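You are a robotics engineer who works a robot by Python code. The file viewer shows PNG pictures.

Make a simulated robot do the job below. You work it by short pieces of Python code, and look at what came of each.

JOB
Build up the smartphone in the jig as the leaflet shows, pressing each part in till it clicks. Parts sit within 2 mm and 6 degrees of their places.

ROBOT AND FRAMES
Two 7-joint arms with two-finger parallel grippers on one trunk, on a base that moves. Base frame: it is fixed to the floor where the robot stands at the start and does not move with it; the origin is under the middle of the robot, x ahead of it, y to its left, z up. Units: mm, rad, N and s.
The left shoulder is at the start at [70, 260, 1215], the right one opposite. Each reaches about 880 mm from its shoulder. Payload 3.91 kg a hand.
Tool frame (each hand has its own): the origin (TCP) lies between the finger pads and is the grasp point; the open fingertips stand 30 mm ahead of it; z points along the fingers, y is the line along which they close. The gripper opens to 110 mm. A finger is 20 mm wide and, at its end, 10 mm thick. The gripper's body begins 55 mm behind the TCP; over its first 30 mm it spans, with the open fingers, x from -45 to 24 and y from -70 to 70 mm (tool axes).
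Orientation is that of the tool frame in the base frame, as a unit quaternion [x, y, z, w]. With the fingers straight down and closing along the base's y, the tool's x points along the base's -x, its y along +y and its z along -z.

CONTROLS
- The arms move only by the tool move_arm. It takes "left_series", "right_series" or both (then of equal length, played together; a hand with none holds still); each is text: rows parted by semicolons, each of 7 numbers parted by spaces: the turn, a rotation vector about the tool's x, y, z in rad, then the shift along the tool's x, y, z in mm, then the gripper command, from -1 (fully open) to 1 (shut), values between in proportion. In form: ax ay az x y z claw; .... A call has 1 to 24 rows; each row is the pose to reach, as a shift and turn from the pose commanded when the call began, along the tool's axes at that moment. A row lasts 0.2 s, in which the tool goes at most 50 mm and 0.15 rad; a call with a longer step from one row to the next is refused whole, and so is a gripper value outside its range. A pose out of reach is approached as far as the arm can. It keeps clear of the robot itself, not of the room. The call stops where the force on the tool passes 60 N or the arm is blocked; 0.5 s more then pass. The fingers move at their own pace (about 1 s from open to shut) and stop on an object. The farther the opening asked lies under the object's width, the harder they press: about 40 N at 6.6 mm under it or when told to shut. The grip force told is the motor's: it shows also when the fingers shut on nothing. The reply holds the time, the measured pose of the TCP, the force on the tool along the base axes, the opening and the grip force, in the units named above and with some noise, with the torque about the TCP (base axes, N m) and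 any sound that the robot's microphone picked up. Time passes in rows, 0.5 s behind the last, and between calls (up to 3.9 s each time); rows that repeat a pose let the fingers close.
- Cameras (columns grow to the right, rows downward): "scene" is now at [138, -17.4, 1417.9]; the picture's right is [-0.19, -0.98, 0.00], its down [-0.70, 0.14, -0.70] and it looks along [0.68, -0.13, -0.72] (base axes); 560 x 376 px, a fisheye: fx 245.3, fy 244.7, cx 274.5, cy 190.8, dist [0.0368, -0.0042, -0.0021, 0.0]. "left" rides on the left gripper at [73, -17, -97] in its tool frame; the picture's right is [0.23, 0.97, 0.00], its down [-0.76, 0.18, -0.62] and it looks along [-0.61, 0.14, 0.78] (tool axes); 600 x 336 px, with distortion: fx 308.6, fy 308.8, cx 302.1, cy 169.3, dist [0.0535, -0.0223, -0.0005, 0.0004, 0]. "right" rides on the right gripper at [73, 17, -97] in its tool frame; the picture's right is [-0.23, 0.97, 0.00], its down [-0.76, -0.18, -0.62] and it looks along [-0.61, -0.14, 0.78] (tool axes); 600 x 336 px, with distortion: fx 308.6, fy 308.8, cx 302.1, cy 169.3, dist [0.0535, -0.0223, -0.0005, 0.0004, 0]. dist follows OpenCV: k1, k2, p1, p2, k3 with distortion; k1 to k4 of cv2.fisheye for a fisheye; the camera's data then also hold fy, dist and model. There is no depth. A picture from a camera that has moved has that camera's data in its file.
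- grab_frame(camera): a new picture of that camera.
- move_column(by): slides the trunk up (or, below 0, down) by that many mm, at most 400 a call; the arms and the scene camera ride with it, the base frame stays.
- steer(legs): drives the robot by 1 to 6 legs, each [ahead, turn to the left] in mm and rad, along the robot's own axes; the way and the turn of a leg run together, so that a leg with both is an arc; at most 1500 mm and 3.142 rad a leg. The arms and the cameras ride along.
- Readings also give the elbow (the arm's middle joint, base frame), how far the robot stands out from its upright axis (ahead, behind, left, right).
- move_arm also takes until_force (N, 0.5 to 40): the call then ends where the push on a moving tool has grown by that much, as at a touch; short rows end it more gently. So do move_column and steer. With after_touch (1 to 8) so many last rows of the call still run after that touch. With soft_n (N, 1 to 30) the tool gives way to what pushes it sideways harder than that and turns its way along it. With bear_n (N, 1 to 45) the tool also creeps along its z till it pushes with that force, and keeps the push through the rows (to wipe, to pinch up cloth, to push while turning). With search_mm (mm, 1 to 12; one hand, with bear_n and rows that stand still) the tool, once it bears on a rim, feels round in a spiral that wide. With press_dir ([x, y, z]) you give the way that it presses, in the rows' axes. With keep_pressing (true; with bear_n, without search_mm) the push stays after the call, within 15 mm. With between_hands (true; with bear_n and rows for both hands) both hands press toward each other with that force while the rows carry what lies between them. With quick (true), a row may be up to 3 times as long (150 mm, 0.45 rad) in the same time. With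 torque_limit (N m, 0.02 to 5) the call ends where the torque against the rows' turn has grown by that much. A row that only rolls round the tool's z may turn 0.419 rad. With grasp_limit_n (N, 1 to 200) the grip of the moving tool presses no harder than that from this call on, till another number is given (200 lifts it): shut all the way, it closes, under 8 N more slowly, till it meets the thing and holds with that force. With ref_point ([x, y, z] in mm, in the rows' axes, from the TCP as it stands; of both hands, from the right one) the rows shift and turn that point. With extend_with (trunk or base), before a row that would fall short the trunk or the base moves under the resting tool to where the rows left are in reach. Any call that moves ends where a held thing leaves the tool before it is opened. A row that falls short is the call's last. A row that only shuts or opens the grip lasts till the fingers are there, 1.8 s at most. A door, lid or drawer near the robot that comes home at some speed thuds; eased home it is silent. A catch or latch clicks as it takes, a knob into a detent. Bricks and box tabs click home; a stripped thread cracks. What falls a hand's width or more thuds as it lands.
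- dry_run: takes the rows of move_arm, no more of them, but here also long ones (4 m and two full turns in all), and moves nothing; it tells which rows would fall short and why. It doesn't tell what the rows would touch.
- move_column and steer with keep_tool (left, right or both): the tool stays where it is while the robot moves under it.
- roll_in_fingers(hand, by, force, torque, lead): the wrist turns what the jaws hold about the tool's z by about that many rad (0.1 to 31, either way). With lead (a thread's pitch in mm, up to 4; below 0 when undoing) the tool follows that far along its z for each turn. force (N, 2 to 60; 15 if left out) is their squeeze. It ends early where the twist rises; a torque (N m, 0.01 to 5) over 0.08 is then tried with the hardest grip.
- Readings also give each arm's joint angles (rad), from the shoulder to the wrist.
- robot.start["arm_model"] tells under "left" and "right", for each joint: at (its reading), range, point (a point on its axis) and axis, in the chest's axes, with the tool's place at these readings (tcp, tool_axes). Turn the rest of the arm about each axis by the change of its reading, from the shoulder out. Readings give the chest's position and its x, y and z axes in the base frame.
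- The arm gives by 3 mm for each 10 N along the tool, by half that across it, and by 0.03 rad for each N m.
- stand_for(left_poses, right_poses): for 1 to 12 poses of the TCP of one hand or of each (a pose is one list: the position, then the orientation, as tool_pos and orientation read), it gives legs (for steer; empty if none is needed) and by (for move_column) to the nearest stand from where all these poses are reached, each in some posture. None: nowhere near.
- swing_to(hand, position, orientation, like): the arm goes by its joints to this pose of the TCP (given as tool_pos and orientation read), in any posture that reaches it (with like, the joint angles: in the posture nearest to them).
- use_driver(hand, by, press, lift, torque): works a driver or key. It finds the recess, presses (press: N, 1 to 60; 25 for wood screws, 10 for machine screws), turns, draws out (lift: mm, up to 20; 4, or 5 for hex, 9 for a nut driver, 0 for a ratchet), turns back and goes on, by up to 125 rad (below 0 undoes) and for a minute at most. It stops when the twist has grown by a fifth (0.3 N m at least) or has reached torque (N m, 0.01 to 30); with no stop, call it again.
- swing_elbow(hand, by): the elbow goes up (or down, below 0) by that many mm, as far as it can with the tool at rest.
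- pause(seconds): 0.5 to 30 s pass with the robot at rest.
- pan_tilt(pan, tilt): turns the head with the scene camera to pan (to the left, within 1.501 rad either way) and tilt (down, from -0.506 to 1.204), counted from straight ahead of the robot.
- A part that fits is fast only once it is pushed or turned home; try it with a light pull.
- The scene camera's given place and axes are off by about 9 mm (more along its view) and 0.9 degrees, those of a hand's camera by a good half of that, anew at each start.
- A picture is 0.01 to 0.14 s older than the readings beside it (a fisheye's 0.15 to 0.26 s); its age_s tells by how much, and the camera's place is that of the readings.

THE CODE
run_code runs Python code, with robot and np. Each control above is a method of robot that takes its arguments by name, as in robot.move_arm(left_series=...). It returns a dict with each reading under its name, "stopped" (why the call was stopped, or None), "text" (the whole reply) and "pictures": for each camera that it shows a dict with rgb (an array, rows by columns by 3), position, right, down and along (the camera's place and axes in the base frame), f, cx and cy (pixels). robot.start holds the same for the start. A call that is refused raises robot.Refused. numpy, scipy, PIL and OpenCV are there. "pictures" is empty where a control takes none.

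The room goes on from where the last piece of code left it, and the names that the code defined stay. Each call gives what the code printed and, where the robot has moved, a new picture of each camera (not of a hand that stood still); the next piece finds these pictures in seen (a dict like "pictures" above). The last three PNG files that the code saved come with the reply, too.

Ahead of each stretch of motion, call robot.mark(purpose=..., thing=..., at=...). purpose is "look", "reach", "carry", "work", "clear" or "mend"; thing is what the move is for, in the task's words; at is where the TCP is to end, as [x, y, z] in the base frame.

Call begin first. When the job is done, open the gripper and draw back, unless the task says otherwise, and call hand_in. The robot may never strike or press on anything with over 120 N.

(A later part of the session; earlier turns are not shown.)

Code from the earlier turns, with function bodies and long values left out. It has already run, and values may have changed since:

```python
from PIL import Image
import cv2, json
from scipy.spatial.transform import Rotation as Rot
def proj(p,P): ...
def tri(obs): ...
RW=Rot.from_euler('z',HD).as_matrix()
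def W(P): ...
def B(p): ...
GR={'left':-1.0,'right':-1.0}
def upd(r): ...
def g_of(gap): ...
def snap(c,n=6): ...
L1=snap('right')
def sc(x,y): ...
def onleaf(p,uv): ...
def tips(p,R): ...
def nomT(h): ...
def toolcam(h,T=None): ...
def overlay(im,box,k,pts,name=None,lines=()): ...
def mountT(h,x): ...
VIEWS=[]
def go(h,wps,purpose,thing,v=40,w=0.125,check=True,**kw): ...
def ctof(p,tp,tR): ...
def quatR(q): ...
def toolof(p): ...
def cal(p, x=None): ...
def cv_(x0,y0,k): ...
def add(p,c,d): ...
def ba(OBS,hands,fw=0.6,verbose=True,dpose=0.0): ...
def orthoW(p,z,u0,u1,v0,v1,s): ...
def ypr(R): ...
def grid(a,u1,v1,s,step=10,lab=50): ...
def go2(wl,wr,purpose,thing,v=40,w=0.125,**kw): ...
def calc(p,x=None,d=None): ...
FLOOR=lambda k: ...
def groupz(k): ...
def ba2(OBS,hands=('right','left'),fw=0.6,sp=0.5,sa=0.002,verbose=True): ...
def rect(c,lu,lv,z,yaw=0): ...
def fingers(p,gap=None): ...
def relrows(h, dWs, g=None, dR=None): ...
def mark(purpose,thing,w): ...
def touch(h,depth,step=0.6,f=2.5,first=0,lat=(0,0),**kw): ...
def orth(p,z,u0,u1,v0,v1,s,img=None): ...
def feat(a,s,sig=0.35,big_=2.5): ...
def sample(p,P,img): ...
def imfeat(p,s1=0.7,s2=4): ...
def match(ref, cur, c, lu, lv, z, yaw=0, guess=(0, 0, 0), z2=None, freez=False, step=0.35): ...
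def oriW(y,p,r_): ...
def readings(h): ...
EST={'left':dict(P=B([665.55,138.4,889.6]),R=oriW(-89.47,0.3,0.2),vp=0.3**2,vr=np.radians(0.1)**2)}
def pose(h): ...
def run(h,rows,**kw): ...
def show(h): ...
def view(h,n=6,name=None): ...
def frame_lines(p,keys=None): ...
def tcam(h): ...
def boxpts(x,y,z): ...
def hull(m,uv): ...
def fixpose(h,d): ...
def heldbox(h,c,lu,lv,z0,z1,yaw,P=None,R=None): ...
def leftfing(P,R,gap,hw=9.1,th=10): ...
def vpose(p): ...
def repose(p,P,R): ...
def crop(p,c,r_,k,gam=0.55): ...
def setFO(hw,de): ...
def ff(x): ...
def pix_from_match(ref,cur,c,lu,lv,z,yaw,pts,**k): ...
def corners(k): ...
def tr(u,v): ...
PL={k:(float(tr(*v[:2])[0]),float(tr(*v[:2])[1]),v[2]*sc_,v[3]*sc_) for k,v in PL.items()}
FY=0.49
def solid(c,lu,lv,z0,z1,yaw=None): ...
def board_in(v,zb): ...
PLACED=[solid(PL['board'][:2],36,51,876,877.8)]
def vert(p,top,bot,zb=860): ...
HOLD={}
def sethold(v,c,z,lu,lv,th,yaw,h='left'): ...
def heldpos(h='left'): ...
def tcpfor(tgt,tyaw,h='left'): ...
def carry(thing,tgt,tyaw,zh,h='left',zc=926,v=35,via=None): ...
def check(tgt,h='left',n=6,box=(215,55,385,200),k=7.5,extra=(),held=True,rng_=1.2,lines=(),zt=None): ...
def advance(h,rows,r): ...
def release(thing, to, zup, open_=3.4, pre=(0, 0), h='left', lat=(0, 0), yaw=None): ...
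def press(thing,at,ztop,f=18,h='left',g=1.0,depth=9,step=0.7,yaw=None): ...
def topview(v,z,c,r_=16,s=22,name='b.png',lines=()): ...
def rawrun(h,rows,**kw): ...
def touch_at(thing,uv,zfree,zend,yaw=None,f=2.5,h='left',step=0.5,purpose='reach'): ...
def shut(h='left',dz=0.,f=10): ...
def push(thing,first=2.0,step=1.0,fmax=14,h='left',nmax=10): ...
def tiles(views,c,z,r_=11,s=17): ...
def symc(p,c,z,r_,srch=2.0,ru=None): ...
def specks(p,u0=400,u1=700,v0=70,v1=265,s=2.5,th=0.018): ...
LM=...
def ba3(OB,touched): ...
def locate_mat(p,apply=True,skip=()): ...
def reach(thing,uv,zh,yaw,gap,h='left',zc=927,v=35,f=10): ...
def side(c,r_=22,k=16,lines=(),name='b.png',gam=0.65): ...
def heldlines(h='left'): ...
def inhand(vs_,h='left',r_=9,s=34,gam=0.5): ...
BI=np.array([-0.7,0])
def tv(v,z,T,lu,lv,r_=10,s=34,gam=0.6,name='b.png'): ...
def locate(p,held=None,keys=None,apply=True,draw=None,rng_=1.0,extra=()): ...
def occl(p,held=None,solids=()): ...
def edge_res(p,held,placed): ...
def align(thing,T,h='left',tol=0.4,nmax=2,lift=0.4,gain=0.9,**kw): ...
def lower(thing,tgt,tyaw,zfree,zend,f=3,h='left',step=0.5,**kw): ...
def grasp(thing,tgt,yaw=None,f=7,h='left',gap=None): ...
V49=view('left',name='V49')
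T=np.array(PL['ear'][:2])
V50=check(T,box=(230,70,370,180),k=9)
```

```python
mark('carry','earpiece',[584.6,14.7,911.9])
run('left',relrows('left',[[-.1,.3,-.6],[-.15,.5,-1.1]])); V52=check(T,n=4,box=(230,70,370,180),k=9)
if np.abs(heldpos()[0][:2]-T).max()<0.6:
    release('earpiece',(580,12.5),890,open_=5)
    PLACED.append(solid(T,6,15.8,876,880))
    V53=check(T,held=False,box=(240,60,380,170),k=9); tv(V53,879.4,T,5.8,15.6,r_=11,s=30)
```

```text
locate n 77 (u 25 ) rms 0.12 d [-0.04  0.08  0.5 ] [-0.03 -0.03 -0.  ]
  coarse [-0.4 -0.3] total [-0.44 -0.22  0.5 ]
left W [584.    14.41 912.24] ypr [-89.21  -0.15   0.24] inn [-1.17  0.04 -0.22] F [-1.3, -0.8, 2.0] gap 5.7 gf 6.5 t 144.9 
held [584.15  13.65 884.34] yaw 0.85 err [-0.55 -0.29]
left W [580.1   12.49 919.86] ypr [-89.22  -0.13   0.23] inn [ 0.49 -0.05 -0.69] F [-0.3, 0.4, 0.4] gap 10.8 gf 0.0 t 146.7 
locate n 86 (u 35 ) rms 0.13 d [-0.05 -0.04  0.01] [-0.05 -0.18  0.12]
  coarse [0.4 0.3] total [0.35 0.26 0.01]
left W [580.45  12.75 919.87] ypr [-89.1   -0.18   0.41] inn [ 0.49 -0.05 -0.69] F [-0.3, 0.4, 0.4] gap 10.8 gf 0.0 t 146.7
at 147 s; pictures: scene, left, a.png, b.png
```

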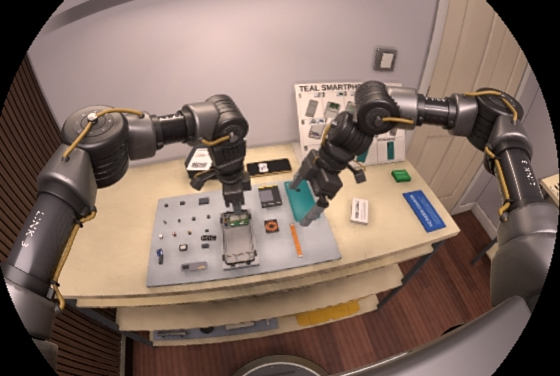

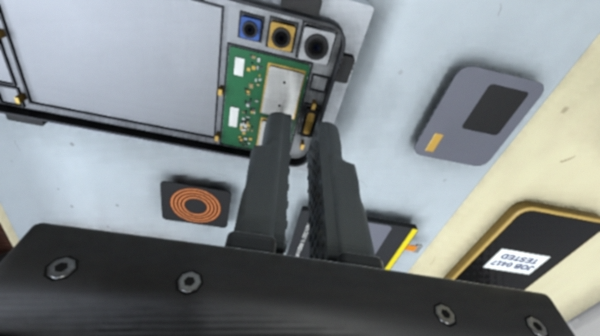

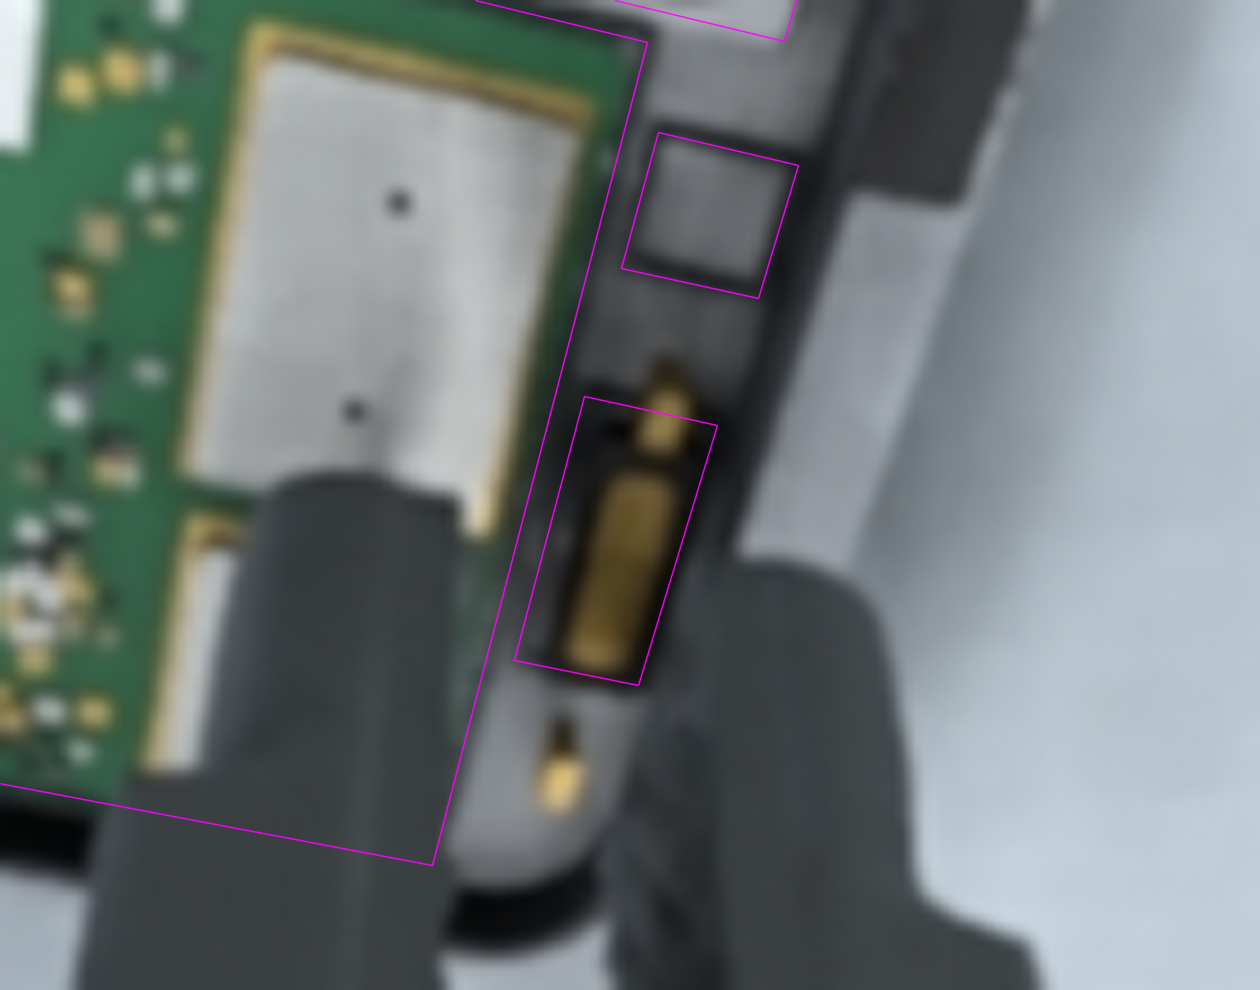

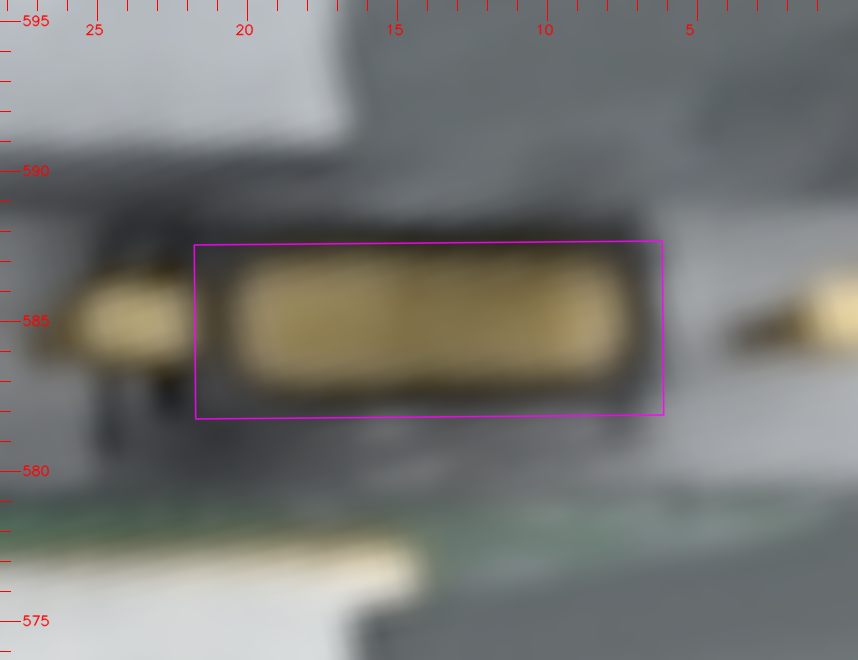

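```python
v=view('left',4); Image.fromarray(v['rgb']).resize((1200,672),Image.LANCZOS).save('a.png')
vr=view('right',4); Image.fromarray(np.rot90(vr['rgb'],2).copy()).resize((1200,672),Image.LANCZOS).save('b.png')
show('left'); show('right')
Image.fromarray(L1['rgb']).resize((1200,672),Image.LANCZOS).save('c.png')
```

```text
left W [580.45  12.75 919.87] ypr [-89.1   -0.18   0.41] inn [ 0.49 -0.05 -0.69] F [-0.3, 0.4, 0.4] gap 10.8 gf 0.0 t 146.7 
right W [ 514.75 -149.77  985.  ] ypr [ 90.07 -27.79   0.25] inn None F [-0.1, -0.4, 0.8] gap 110.3 gf 0.1 t 146.7
at 147 s; pictures: a.png, b.png, c.png
```

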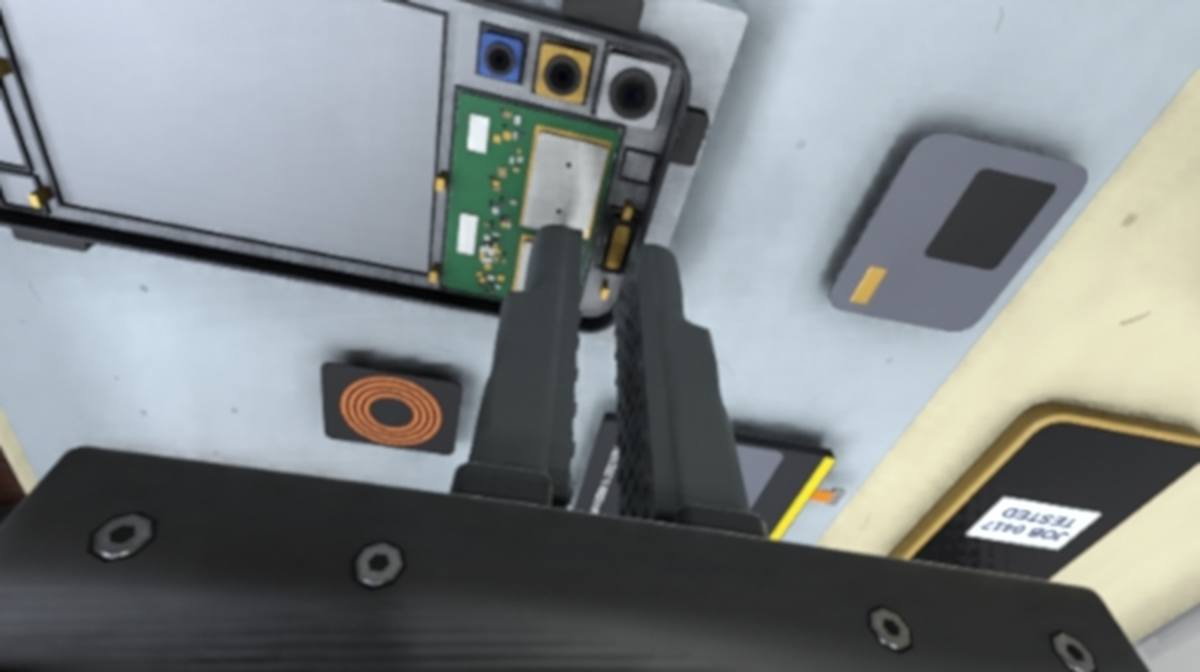

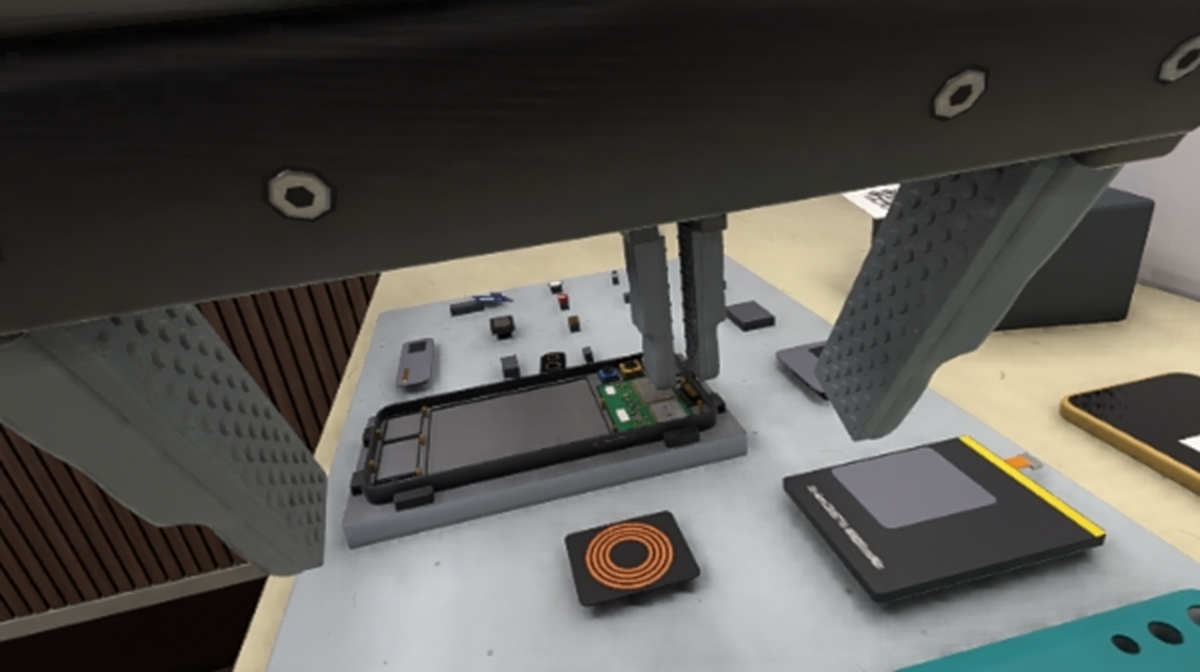

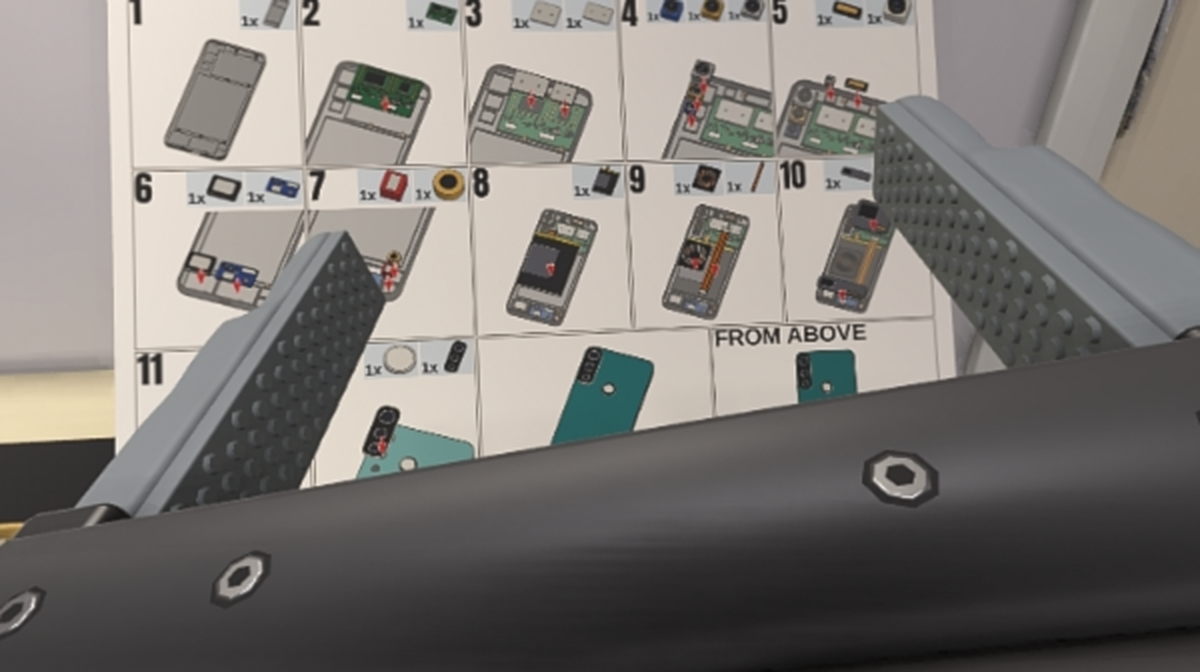

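```python
def lean(yaw,du,dv):
    # tool top leans toward +u by du deg and toward +v by dv deg
    a=np.array([np.tan(np.radians(du)),np.tan(np.radians(dv)),1.]); a/=np.linalg.norm(a)
    ax=np.cross([0,0,1],a); n=np.linalg.norm(ax); Rt=Rot.from_rotvec(ax/n*np.arcsin(n)).as_matrix() if n>1e-9 else np.eye(3)
    return RW@Rt@RW.T@oriW(yaw,0,0)
def tipcorners(h='left',P=None,R=None,gap=0):
    if P is None: P,R=pose(h)
    return np.array([W(P+R@np.array([a*9.7,b*(10.8+gap/2),30.])) for a,b in((1,1),(1,-1),(-1,-1),(-1,1),(1,1))])
def lowc(R):
    c=[np.array([a*9.7,b*10.8,30.]) for a in(1,-1) for b in(1,-1)]; return min(c,key=lambda q:(R@q)[2])
Rl=lean(-90,9,13); cp=lowc(Rl); print(cp,ypr(Rl))
tgt=np.array([586.2,15.6,883.6]); Pt=B(tgt)-Rl@cp; print(W(Pt)); print(tipcorners(P=Pt,R=Rl))
go('left',[(Pt+[0,0,3],Rl,1.0),(Pt,None,None)],'work','earpiece',v=12,w=0.08)
v=view('left',6); locate(v); show('left'); print(tipcorners())
c=calc(v); overlay(np.clip((v['f32']/255)**0.7*255,0,255).astype(np.uint8),(215,55,385,200),7,[],'a.png',lines=frame_lines(v)+[proj(c,tipcorners())])
side([584,14,881],lines=[tipcorners()])
```

```text
[ 9.7 10.8 30. ] [-88.98 -12.85  -9.  ]
[580.27  13.   916.29]
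[[586.2   15.6  883.6 ]
 [564.86  15.97 886.89]
 [565.19  -2.94 891.21]
 [586.54  -3.31 887.91]
 [586.2   15.6  883.6 ]]
left W [580.01  13.06 916.19] ypr [-89.02 -12.84  -9.06] inn [-1.14  0.27 -0.45] F [-0.1, -0.6, -0.1] gap 0.1 gf 31.1 t 148.2 
locate n 70 (u 32 ) rms 0.05 d [0.27 0.17 0.15] [ 0.01  0.03 -0.02]
  coarse [-0.5 -0. ] total [-0.23  0.17  0.15]
left W [579.78  13.23 916.34] ypr [-89.03 -12.83  -9.08] inn [-1.14  0.27 -0.45] F [-0.1, -0.6, -0.1] gap 0.1 gf 31.1 t 148.2 
[[585.66  15.84 883.64]
 [564.33  16.23 886.96]
 [564.65  -2.68 891.27]
 [585.98  -3.08 887.94]
 [585.66  15.84 883.64]]
at 148 s; pictures: scene, left, a.png, b.png
```

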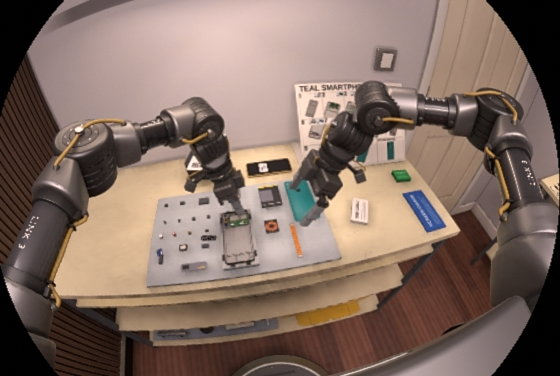

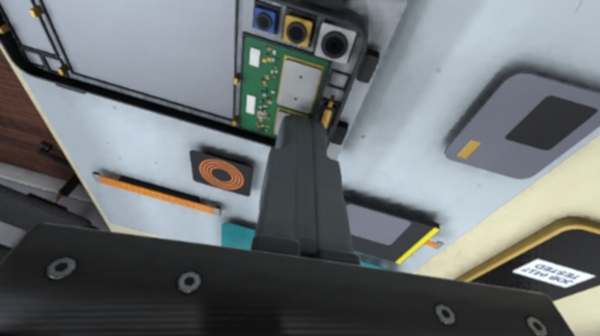

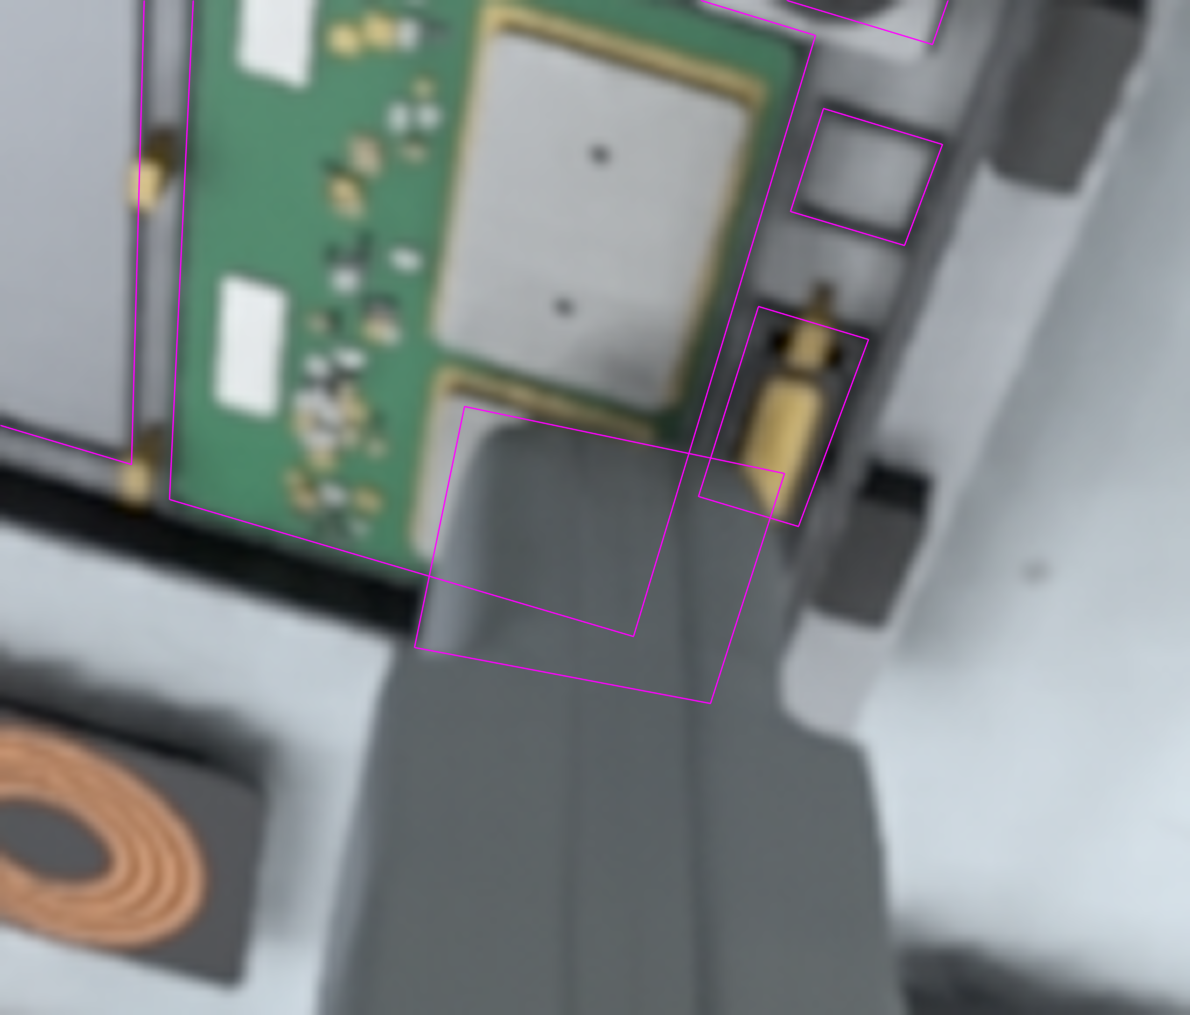

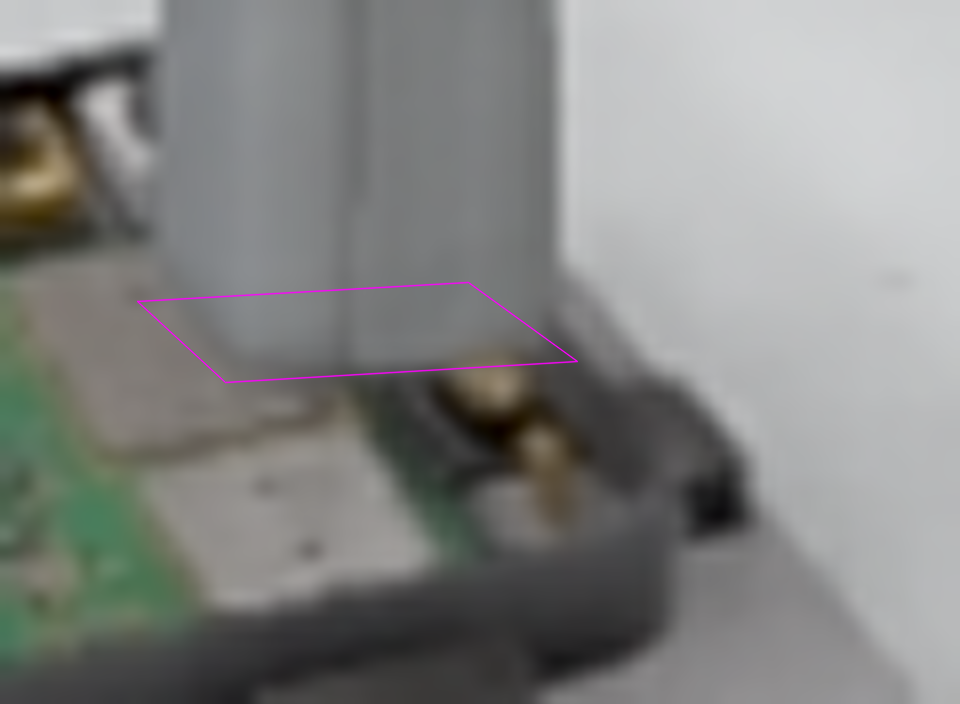

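```python
def cpress(thing,at,ztop,f=11,h='left',depth=9,step=0.6,cp=None):
    P,R=pose(h); cp=lowc(R) if cp is None else cp; q=W(P+R@cp); d=np.array(at[:2])-q[:2]; z0=q[2]
    n=max(1,int(np.ceil((z0-ztop-1.8)/4.5))); zs=list(np.linspace(z0,ztop+1.8,n+1)[1:])+list(np.arange(ztop+1.8-step,ztop-depth,-step))
    k=[[*d,z-z0] for z in zs][:24]
    mark('work',thing,W(P)+[*d,ztop-z0]); r=run(h,relrows(h,k,g=[1.0]*len(k)),until_force=f)
    EST[h]['R']=R; EST[h]['vp']=max(EST[h]['vp'],.5**2); show(h); print('heard',r.get('heard'),'torque',r.get(h+'_wrist_torque')); return r
r=cpress('earpiece',(586.8,16),879.4)
v=view('left',6); locate(v); print(tipcorners())
c=calc(v); overlay(np.clip((v['f32']/255)**0.7*255,0,255).astype(np.uint8),(215,55,385,200),7,[],'a.png',lines=frame_lines(v)+[proj(c,tipcorners())])
_=side([584,14,881],lines=[tipcorners()])
```

```text
>> heard: snap
left W [580.88  13.49 909.33] ypr [-89.03 -12.83  -9.08] inn [-0.16  0.42  1.34] F [-0.6, -0.9, 2.8] gap 0.1 gf 31.0 t 152.1 STOP stopped in row 17 (left hand): the force on the tool changed
heard snap torque None
locate n 76 (u 36 ) rms 0.05 d [0.6  0.69 1.06] [-0.01  0.03 -0.02]
  coarse [-0.5 -1.5] total [ 0.1  -0.81  1.06]
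[[586.85  15.27 877.69]
 [565.51  15.67 881.03]
 [565.83  -3.24 885.34]
 [587.16  -3.65 882.  ]
 [586.85  15.27 877.69]]
at 152 s; pictures: scene, left, a.png, b.png
```

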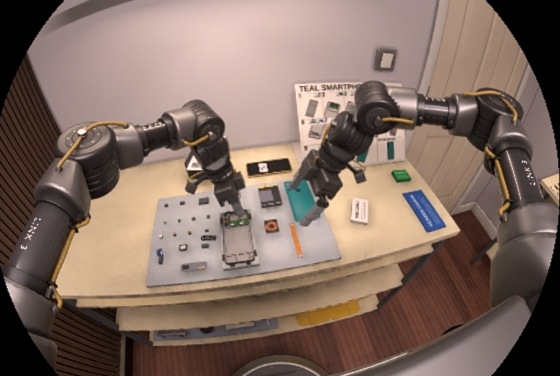

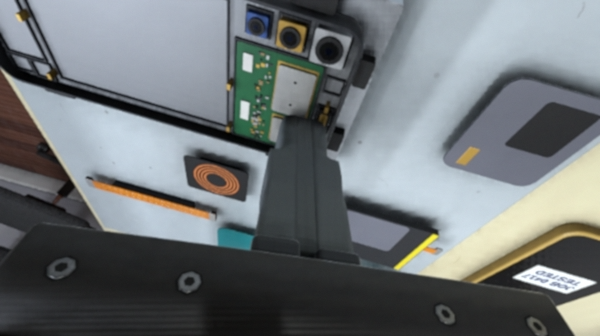

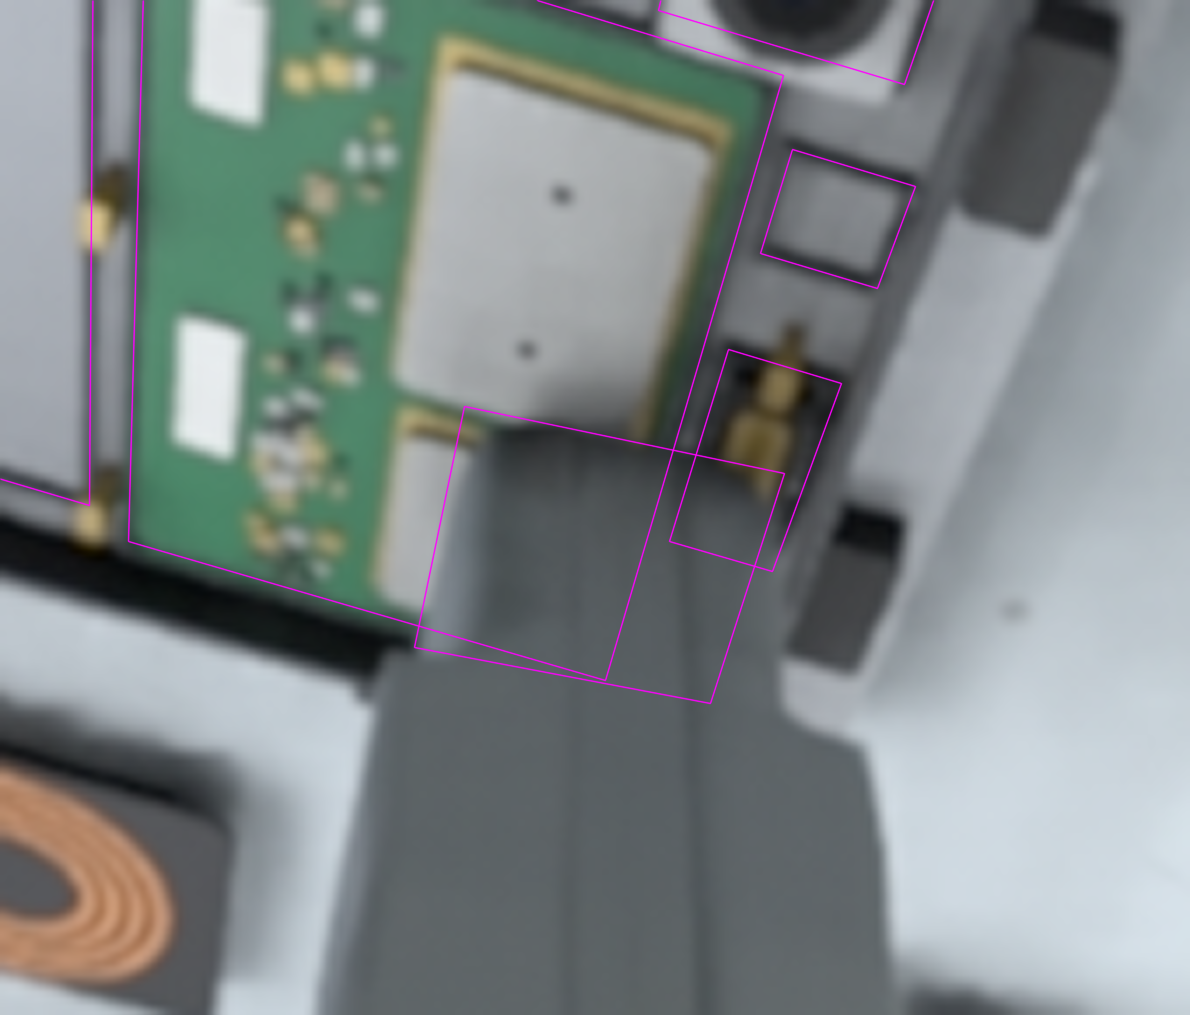

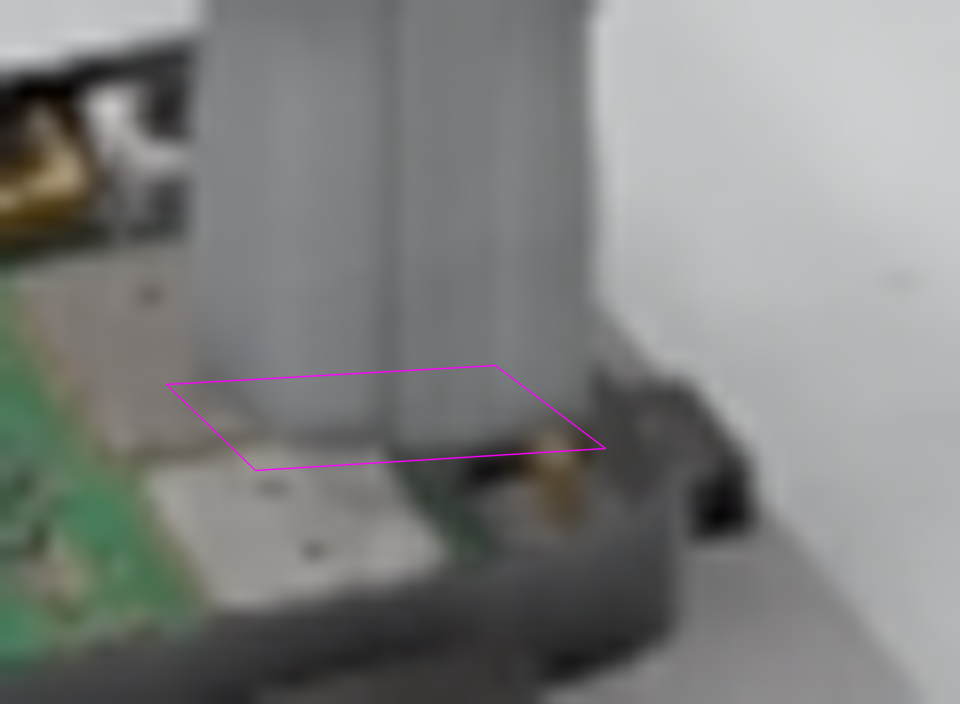

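```python
PLACED.append(solid(PL['ear'],6,16,876,879.2))
EST['left']['vp']=.3**2
reach('front camera',(597.5,239.8),908,-90,14,f=7)
v=view('left',8,'fc1'); locate_mat(v); show('left')
c=calc(v); print(symc(v,(597.5,239.8),869.8,2.4))
overlay(np.clip((v['f32']/255)**0.8*255,0,255).astype(np.uint8),(235,75,385,200),8,[],'a.png',lines=[proj(c,rect((597.5,239.8),5.8,5.8,869.2))])
_=tv(v,869.2,(597.5,239.8),5.8,5.8,gam=0.9)
```

```text
left W [598.33 241.1  906.97] ypr [-90.07  -0.12  -0.24] inn [ 1.18  1.85 -1.46] F [0.8, -0.9, 0.4] gap 13.6 gf 0.0 t 154.5 
mat fix: dust 4 marks 2 rms 0.10 d [ 0.17  1.41 -0.14] [0.01 0.04 0.02] sd [0.19 0.24 0.26]
left W [598.5  242.51 906.83] ypr [-90.04  -0.12  -0.28] inn [ 1.18  1.85 -1.46] F [0.8, -0.9, 0.4] gap 13.6 gf 0.0 t 154.5 
(array([597.16, 240.56]), np.float64(0.21319091320037842), array([296.34, 130.03]))
at 154 s; pictures: scene, left, a.png, b.png
```

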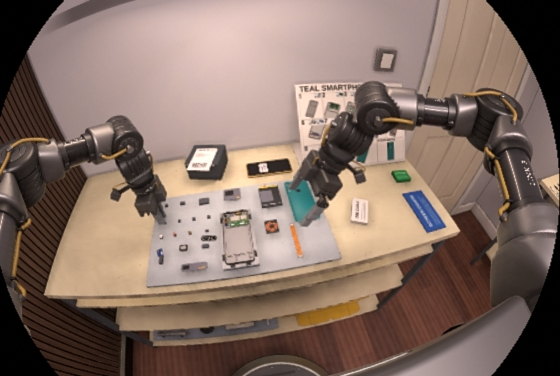

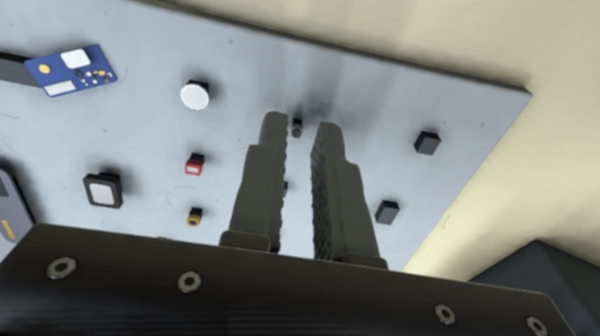

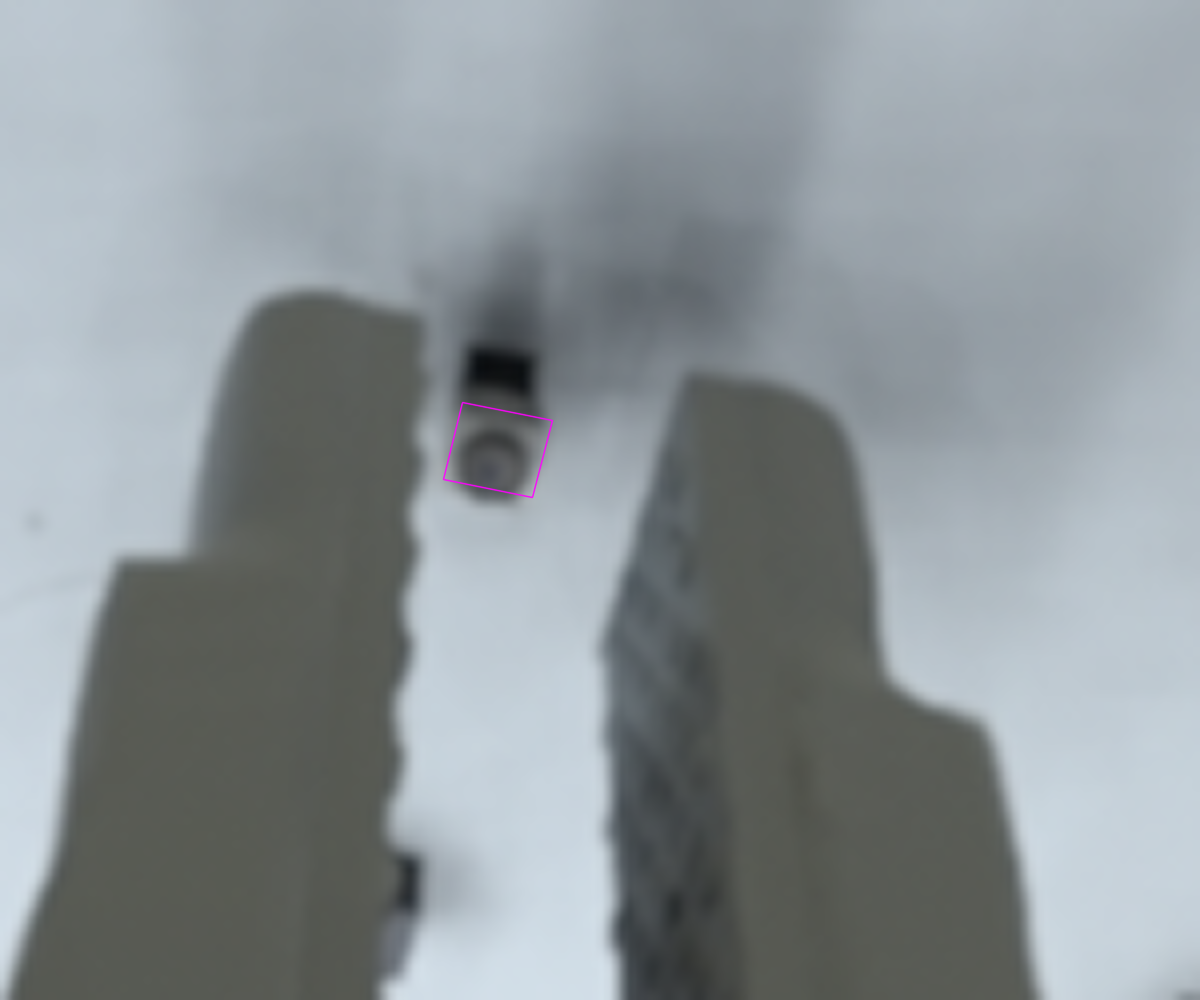

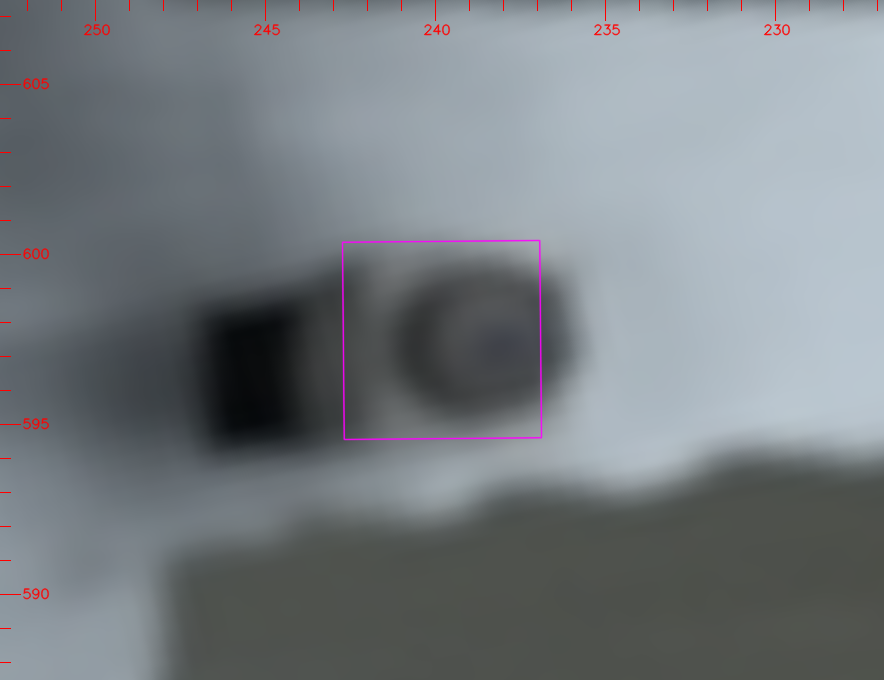

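```python
def crops(X,r_=12,k=10,lines=(),nmax=12,name='a.png',gam=0.8,minpx=0):
    out=[]
    for i,p in enumerate(VIEWS):
        c=calc(p); d=np.array(X)-c['position']
        if d@c['along']<0.5*np.linalg.norm(d): continue
        uv=proj(c,[X])[0]
        if not(r_<uv[0]<599-r_ and r_<uv[1]<335-r_): continue
        if 'gap' in p and occl(p)[int(uv[1]),int(uv[0])]: continue
        out.append((np.linalg.norm(d),i,uv))
    out.sort(key=lambda x:x[0]); T_=[]
    for dist,i,uv in out[:nmax]:
        p=VIEWS[i]; x,y=int(uv[0]),int(uv[1]); a=np.clip((p['f32']/255)**gam*255,0,255).astype(np.uint8)
        a=overlay(a,(x-r_,y-r_,x+r_,y+r_),k,[uv],None,lines=[proj(calc(p),L) for L in lines])
        cv2.putText(a,'%d %s %d%s'%(i,p['hand'][0],dist,'*' if 'd' in p else ''),(3,14),0,0.5,(255,0,0),1); T_.append(a)
    w=max(1,1200//(2*r_*k)); 
    while len(T_)%w: T_.append(np.zeros_like(T_[0]))
    Image.fromarray(np.vstack([np.hstack(T_[i:i+w]) for i in range(0,len(T_),w)])).save(name); return out[:nmax]
o=crops((597.5,239.8,869.8),r_=15,k=10)
for d,i,uv in o: print(i,round(d),uv,calc(VIEWS[i])['position'])
```

```text
36 129 [325.94  32.22] [581.52 269.76 994.52]
35 137 [324.96  26.05] [ 580.63  269.6  1002.36]
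76 156 [296.68 131.43] [ 582.23  320.58 1002.88]
29 192 [572.29 160.81] [453.11 287.95 986.52]
28 200 [556.9  147.26] [451.76 287.9  998.21]
4 524 [291.75 198.64] [ 501.88 -247.66 1038.07]
38 524 [291.75 198.64] [ 501.88 -247.66 1038.07]
40 524 [291.75 198.64] [ 501.88 -247.66 1038.07]
46 524 [291.75 198.64] [ 501.88 -247.66 1038.07]
64 524 [291.75 198.64] [ 501.88 -247.66 1038.07]
71 524 [291.75 198.64] [ 501.88 -247.66 1038.07]
73 524 [291.75 198.64] [ 501.88 -247.66 1038.07]
at 154 s; pictures: a.png
```

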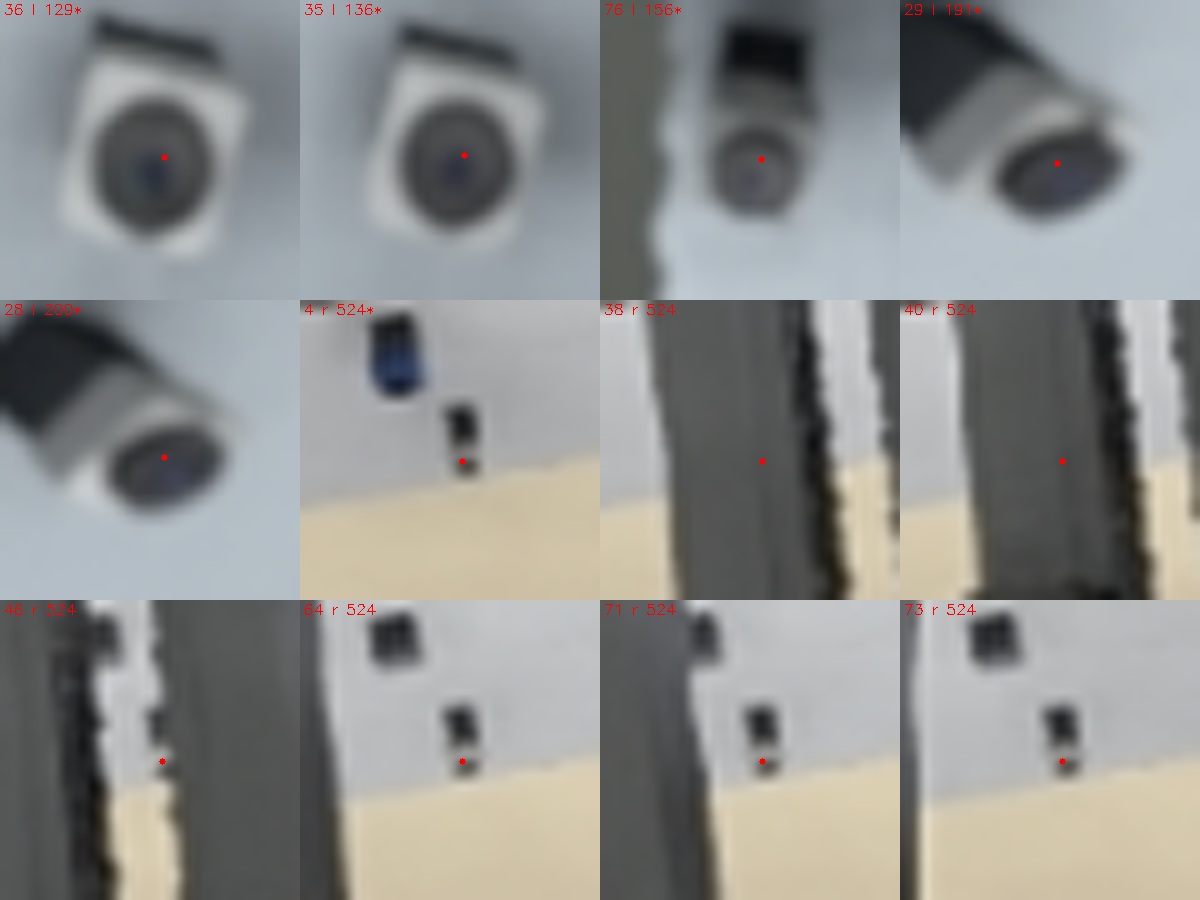

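```python
ob=[(36,(324.8,33.8)),(35,(324.0,27.3)),(76,(295.7,133.5)),(29,(573.3,162.7)),(28,(557.9,148.9))]
X,res=tri([(calc(VIEWS[i]),np.array(u)) for i,u in ob]); print(X,res)
Ls=[rect(X[:2],5.8,5.8,z,0) for z in (X[2]-1.0,866.3)]
o=crops(X,r_=15,k=13,lines=Ls,nmax=6)
```

```text
[597.07 239.59 871.27] [array([ 0.1, -0.2]), array([-0. ,  0.1]), array([-0. , -0.3]), array([0. , 0.2]), array([-0.1,  0.2])]
at 154 s; pictures: a.png
```

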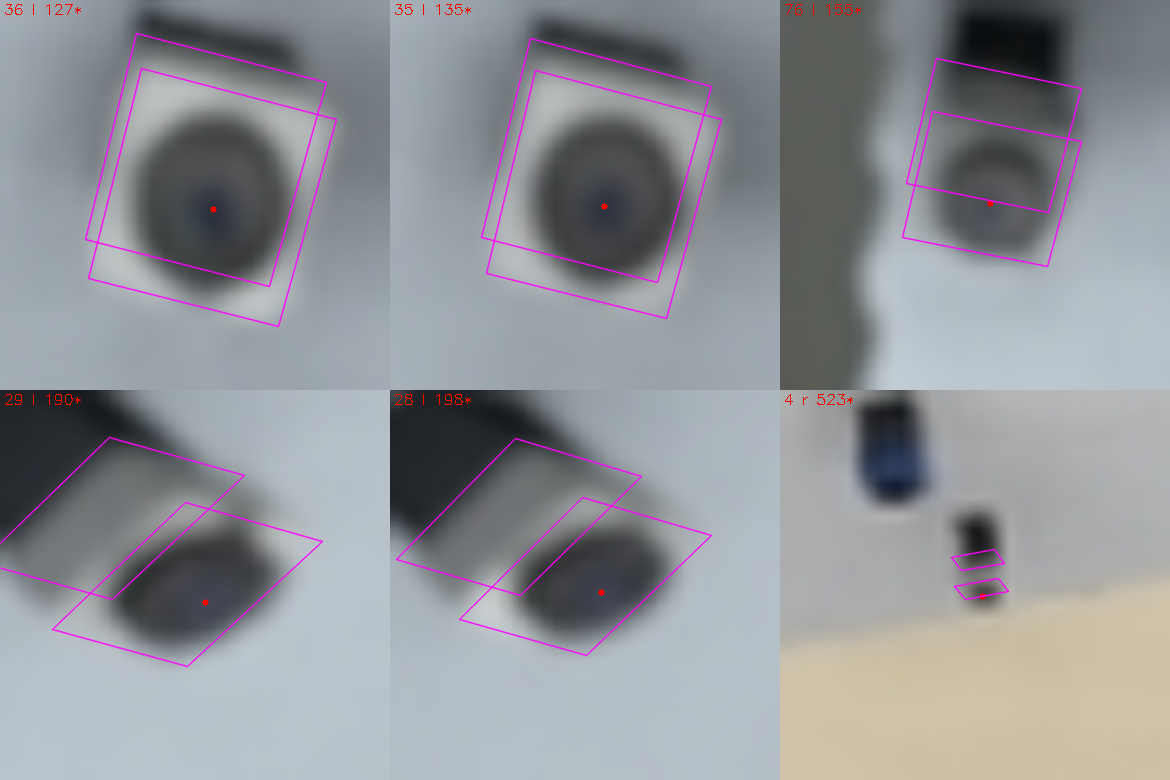

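```python
LM.pop('lensF',None)
grasp('front camera',(597.07,239.6,898.2),yaw=None,f=7)
v=view('left',8,'fc2'); locate_mat(v); show('left')
c=calc(v)
overlay(np.clip((v['f32']/255)**0.6*255,0,255).astype(np.uint8),(260,100,340,170),14,[proj(c,[X])[0]],'a.png',lines=[proj(c,rect(X[:2],5.8,5.8,z)) for z in (869.7,866.5)]+[proj(c,tipcorners(gap=5.8))])
_=tv(v,869.7,X[:2],5.8,5.8,gam=0.5)
```

```text
left W [597.19 239.09 897.9 ] ypr [-90.06  -0.14  -0.3 ] inn [ 0.43 -1.81 -1.05] F [0.1, -0.5, 0.8] gap 5.3 gf 7.2 t 156.2 
mat fix: dust 5 marks 2 rms 0.07 d [-0.47 -0.82 -0.65] [ 0.   -0.   -0.01] sd [0.14 0.12 0.12]
left W [596.73 238.27 897.26] ypr [-90.07  -0.14  -0.29] inn [ 0.43 -1.81 -1.05] F [0.1, -0.5, 0.8] gap 5.3 gf 7.2 t 156.2
at 156 s; pictures: scene, left, a.png, b.png
```

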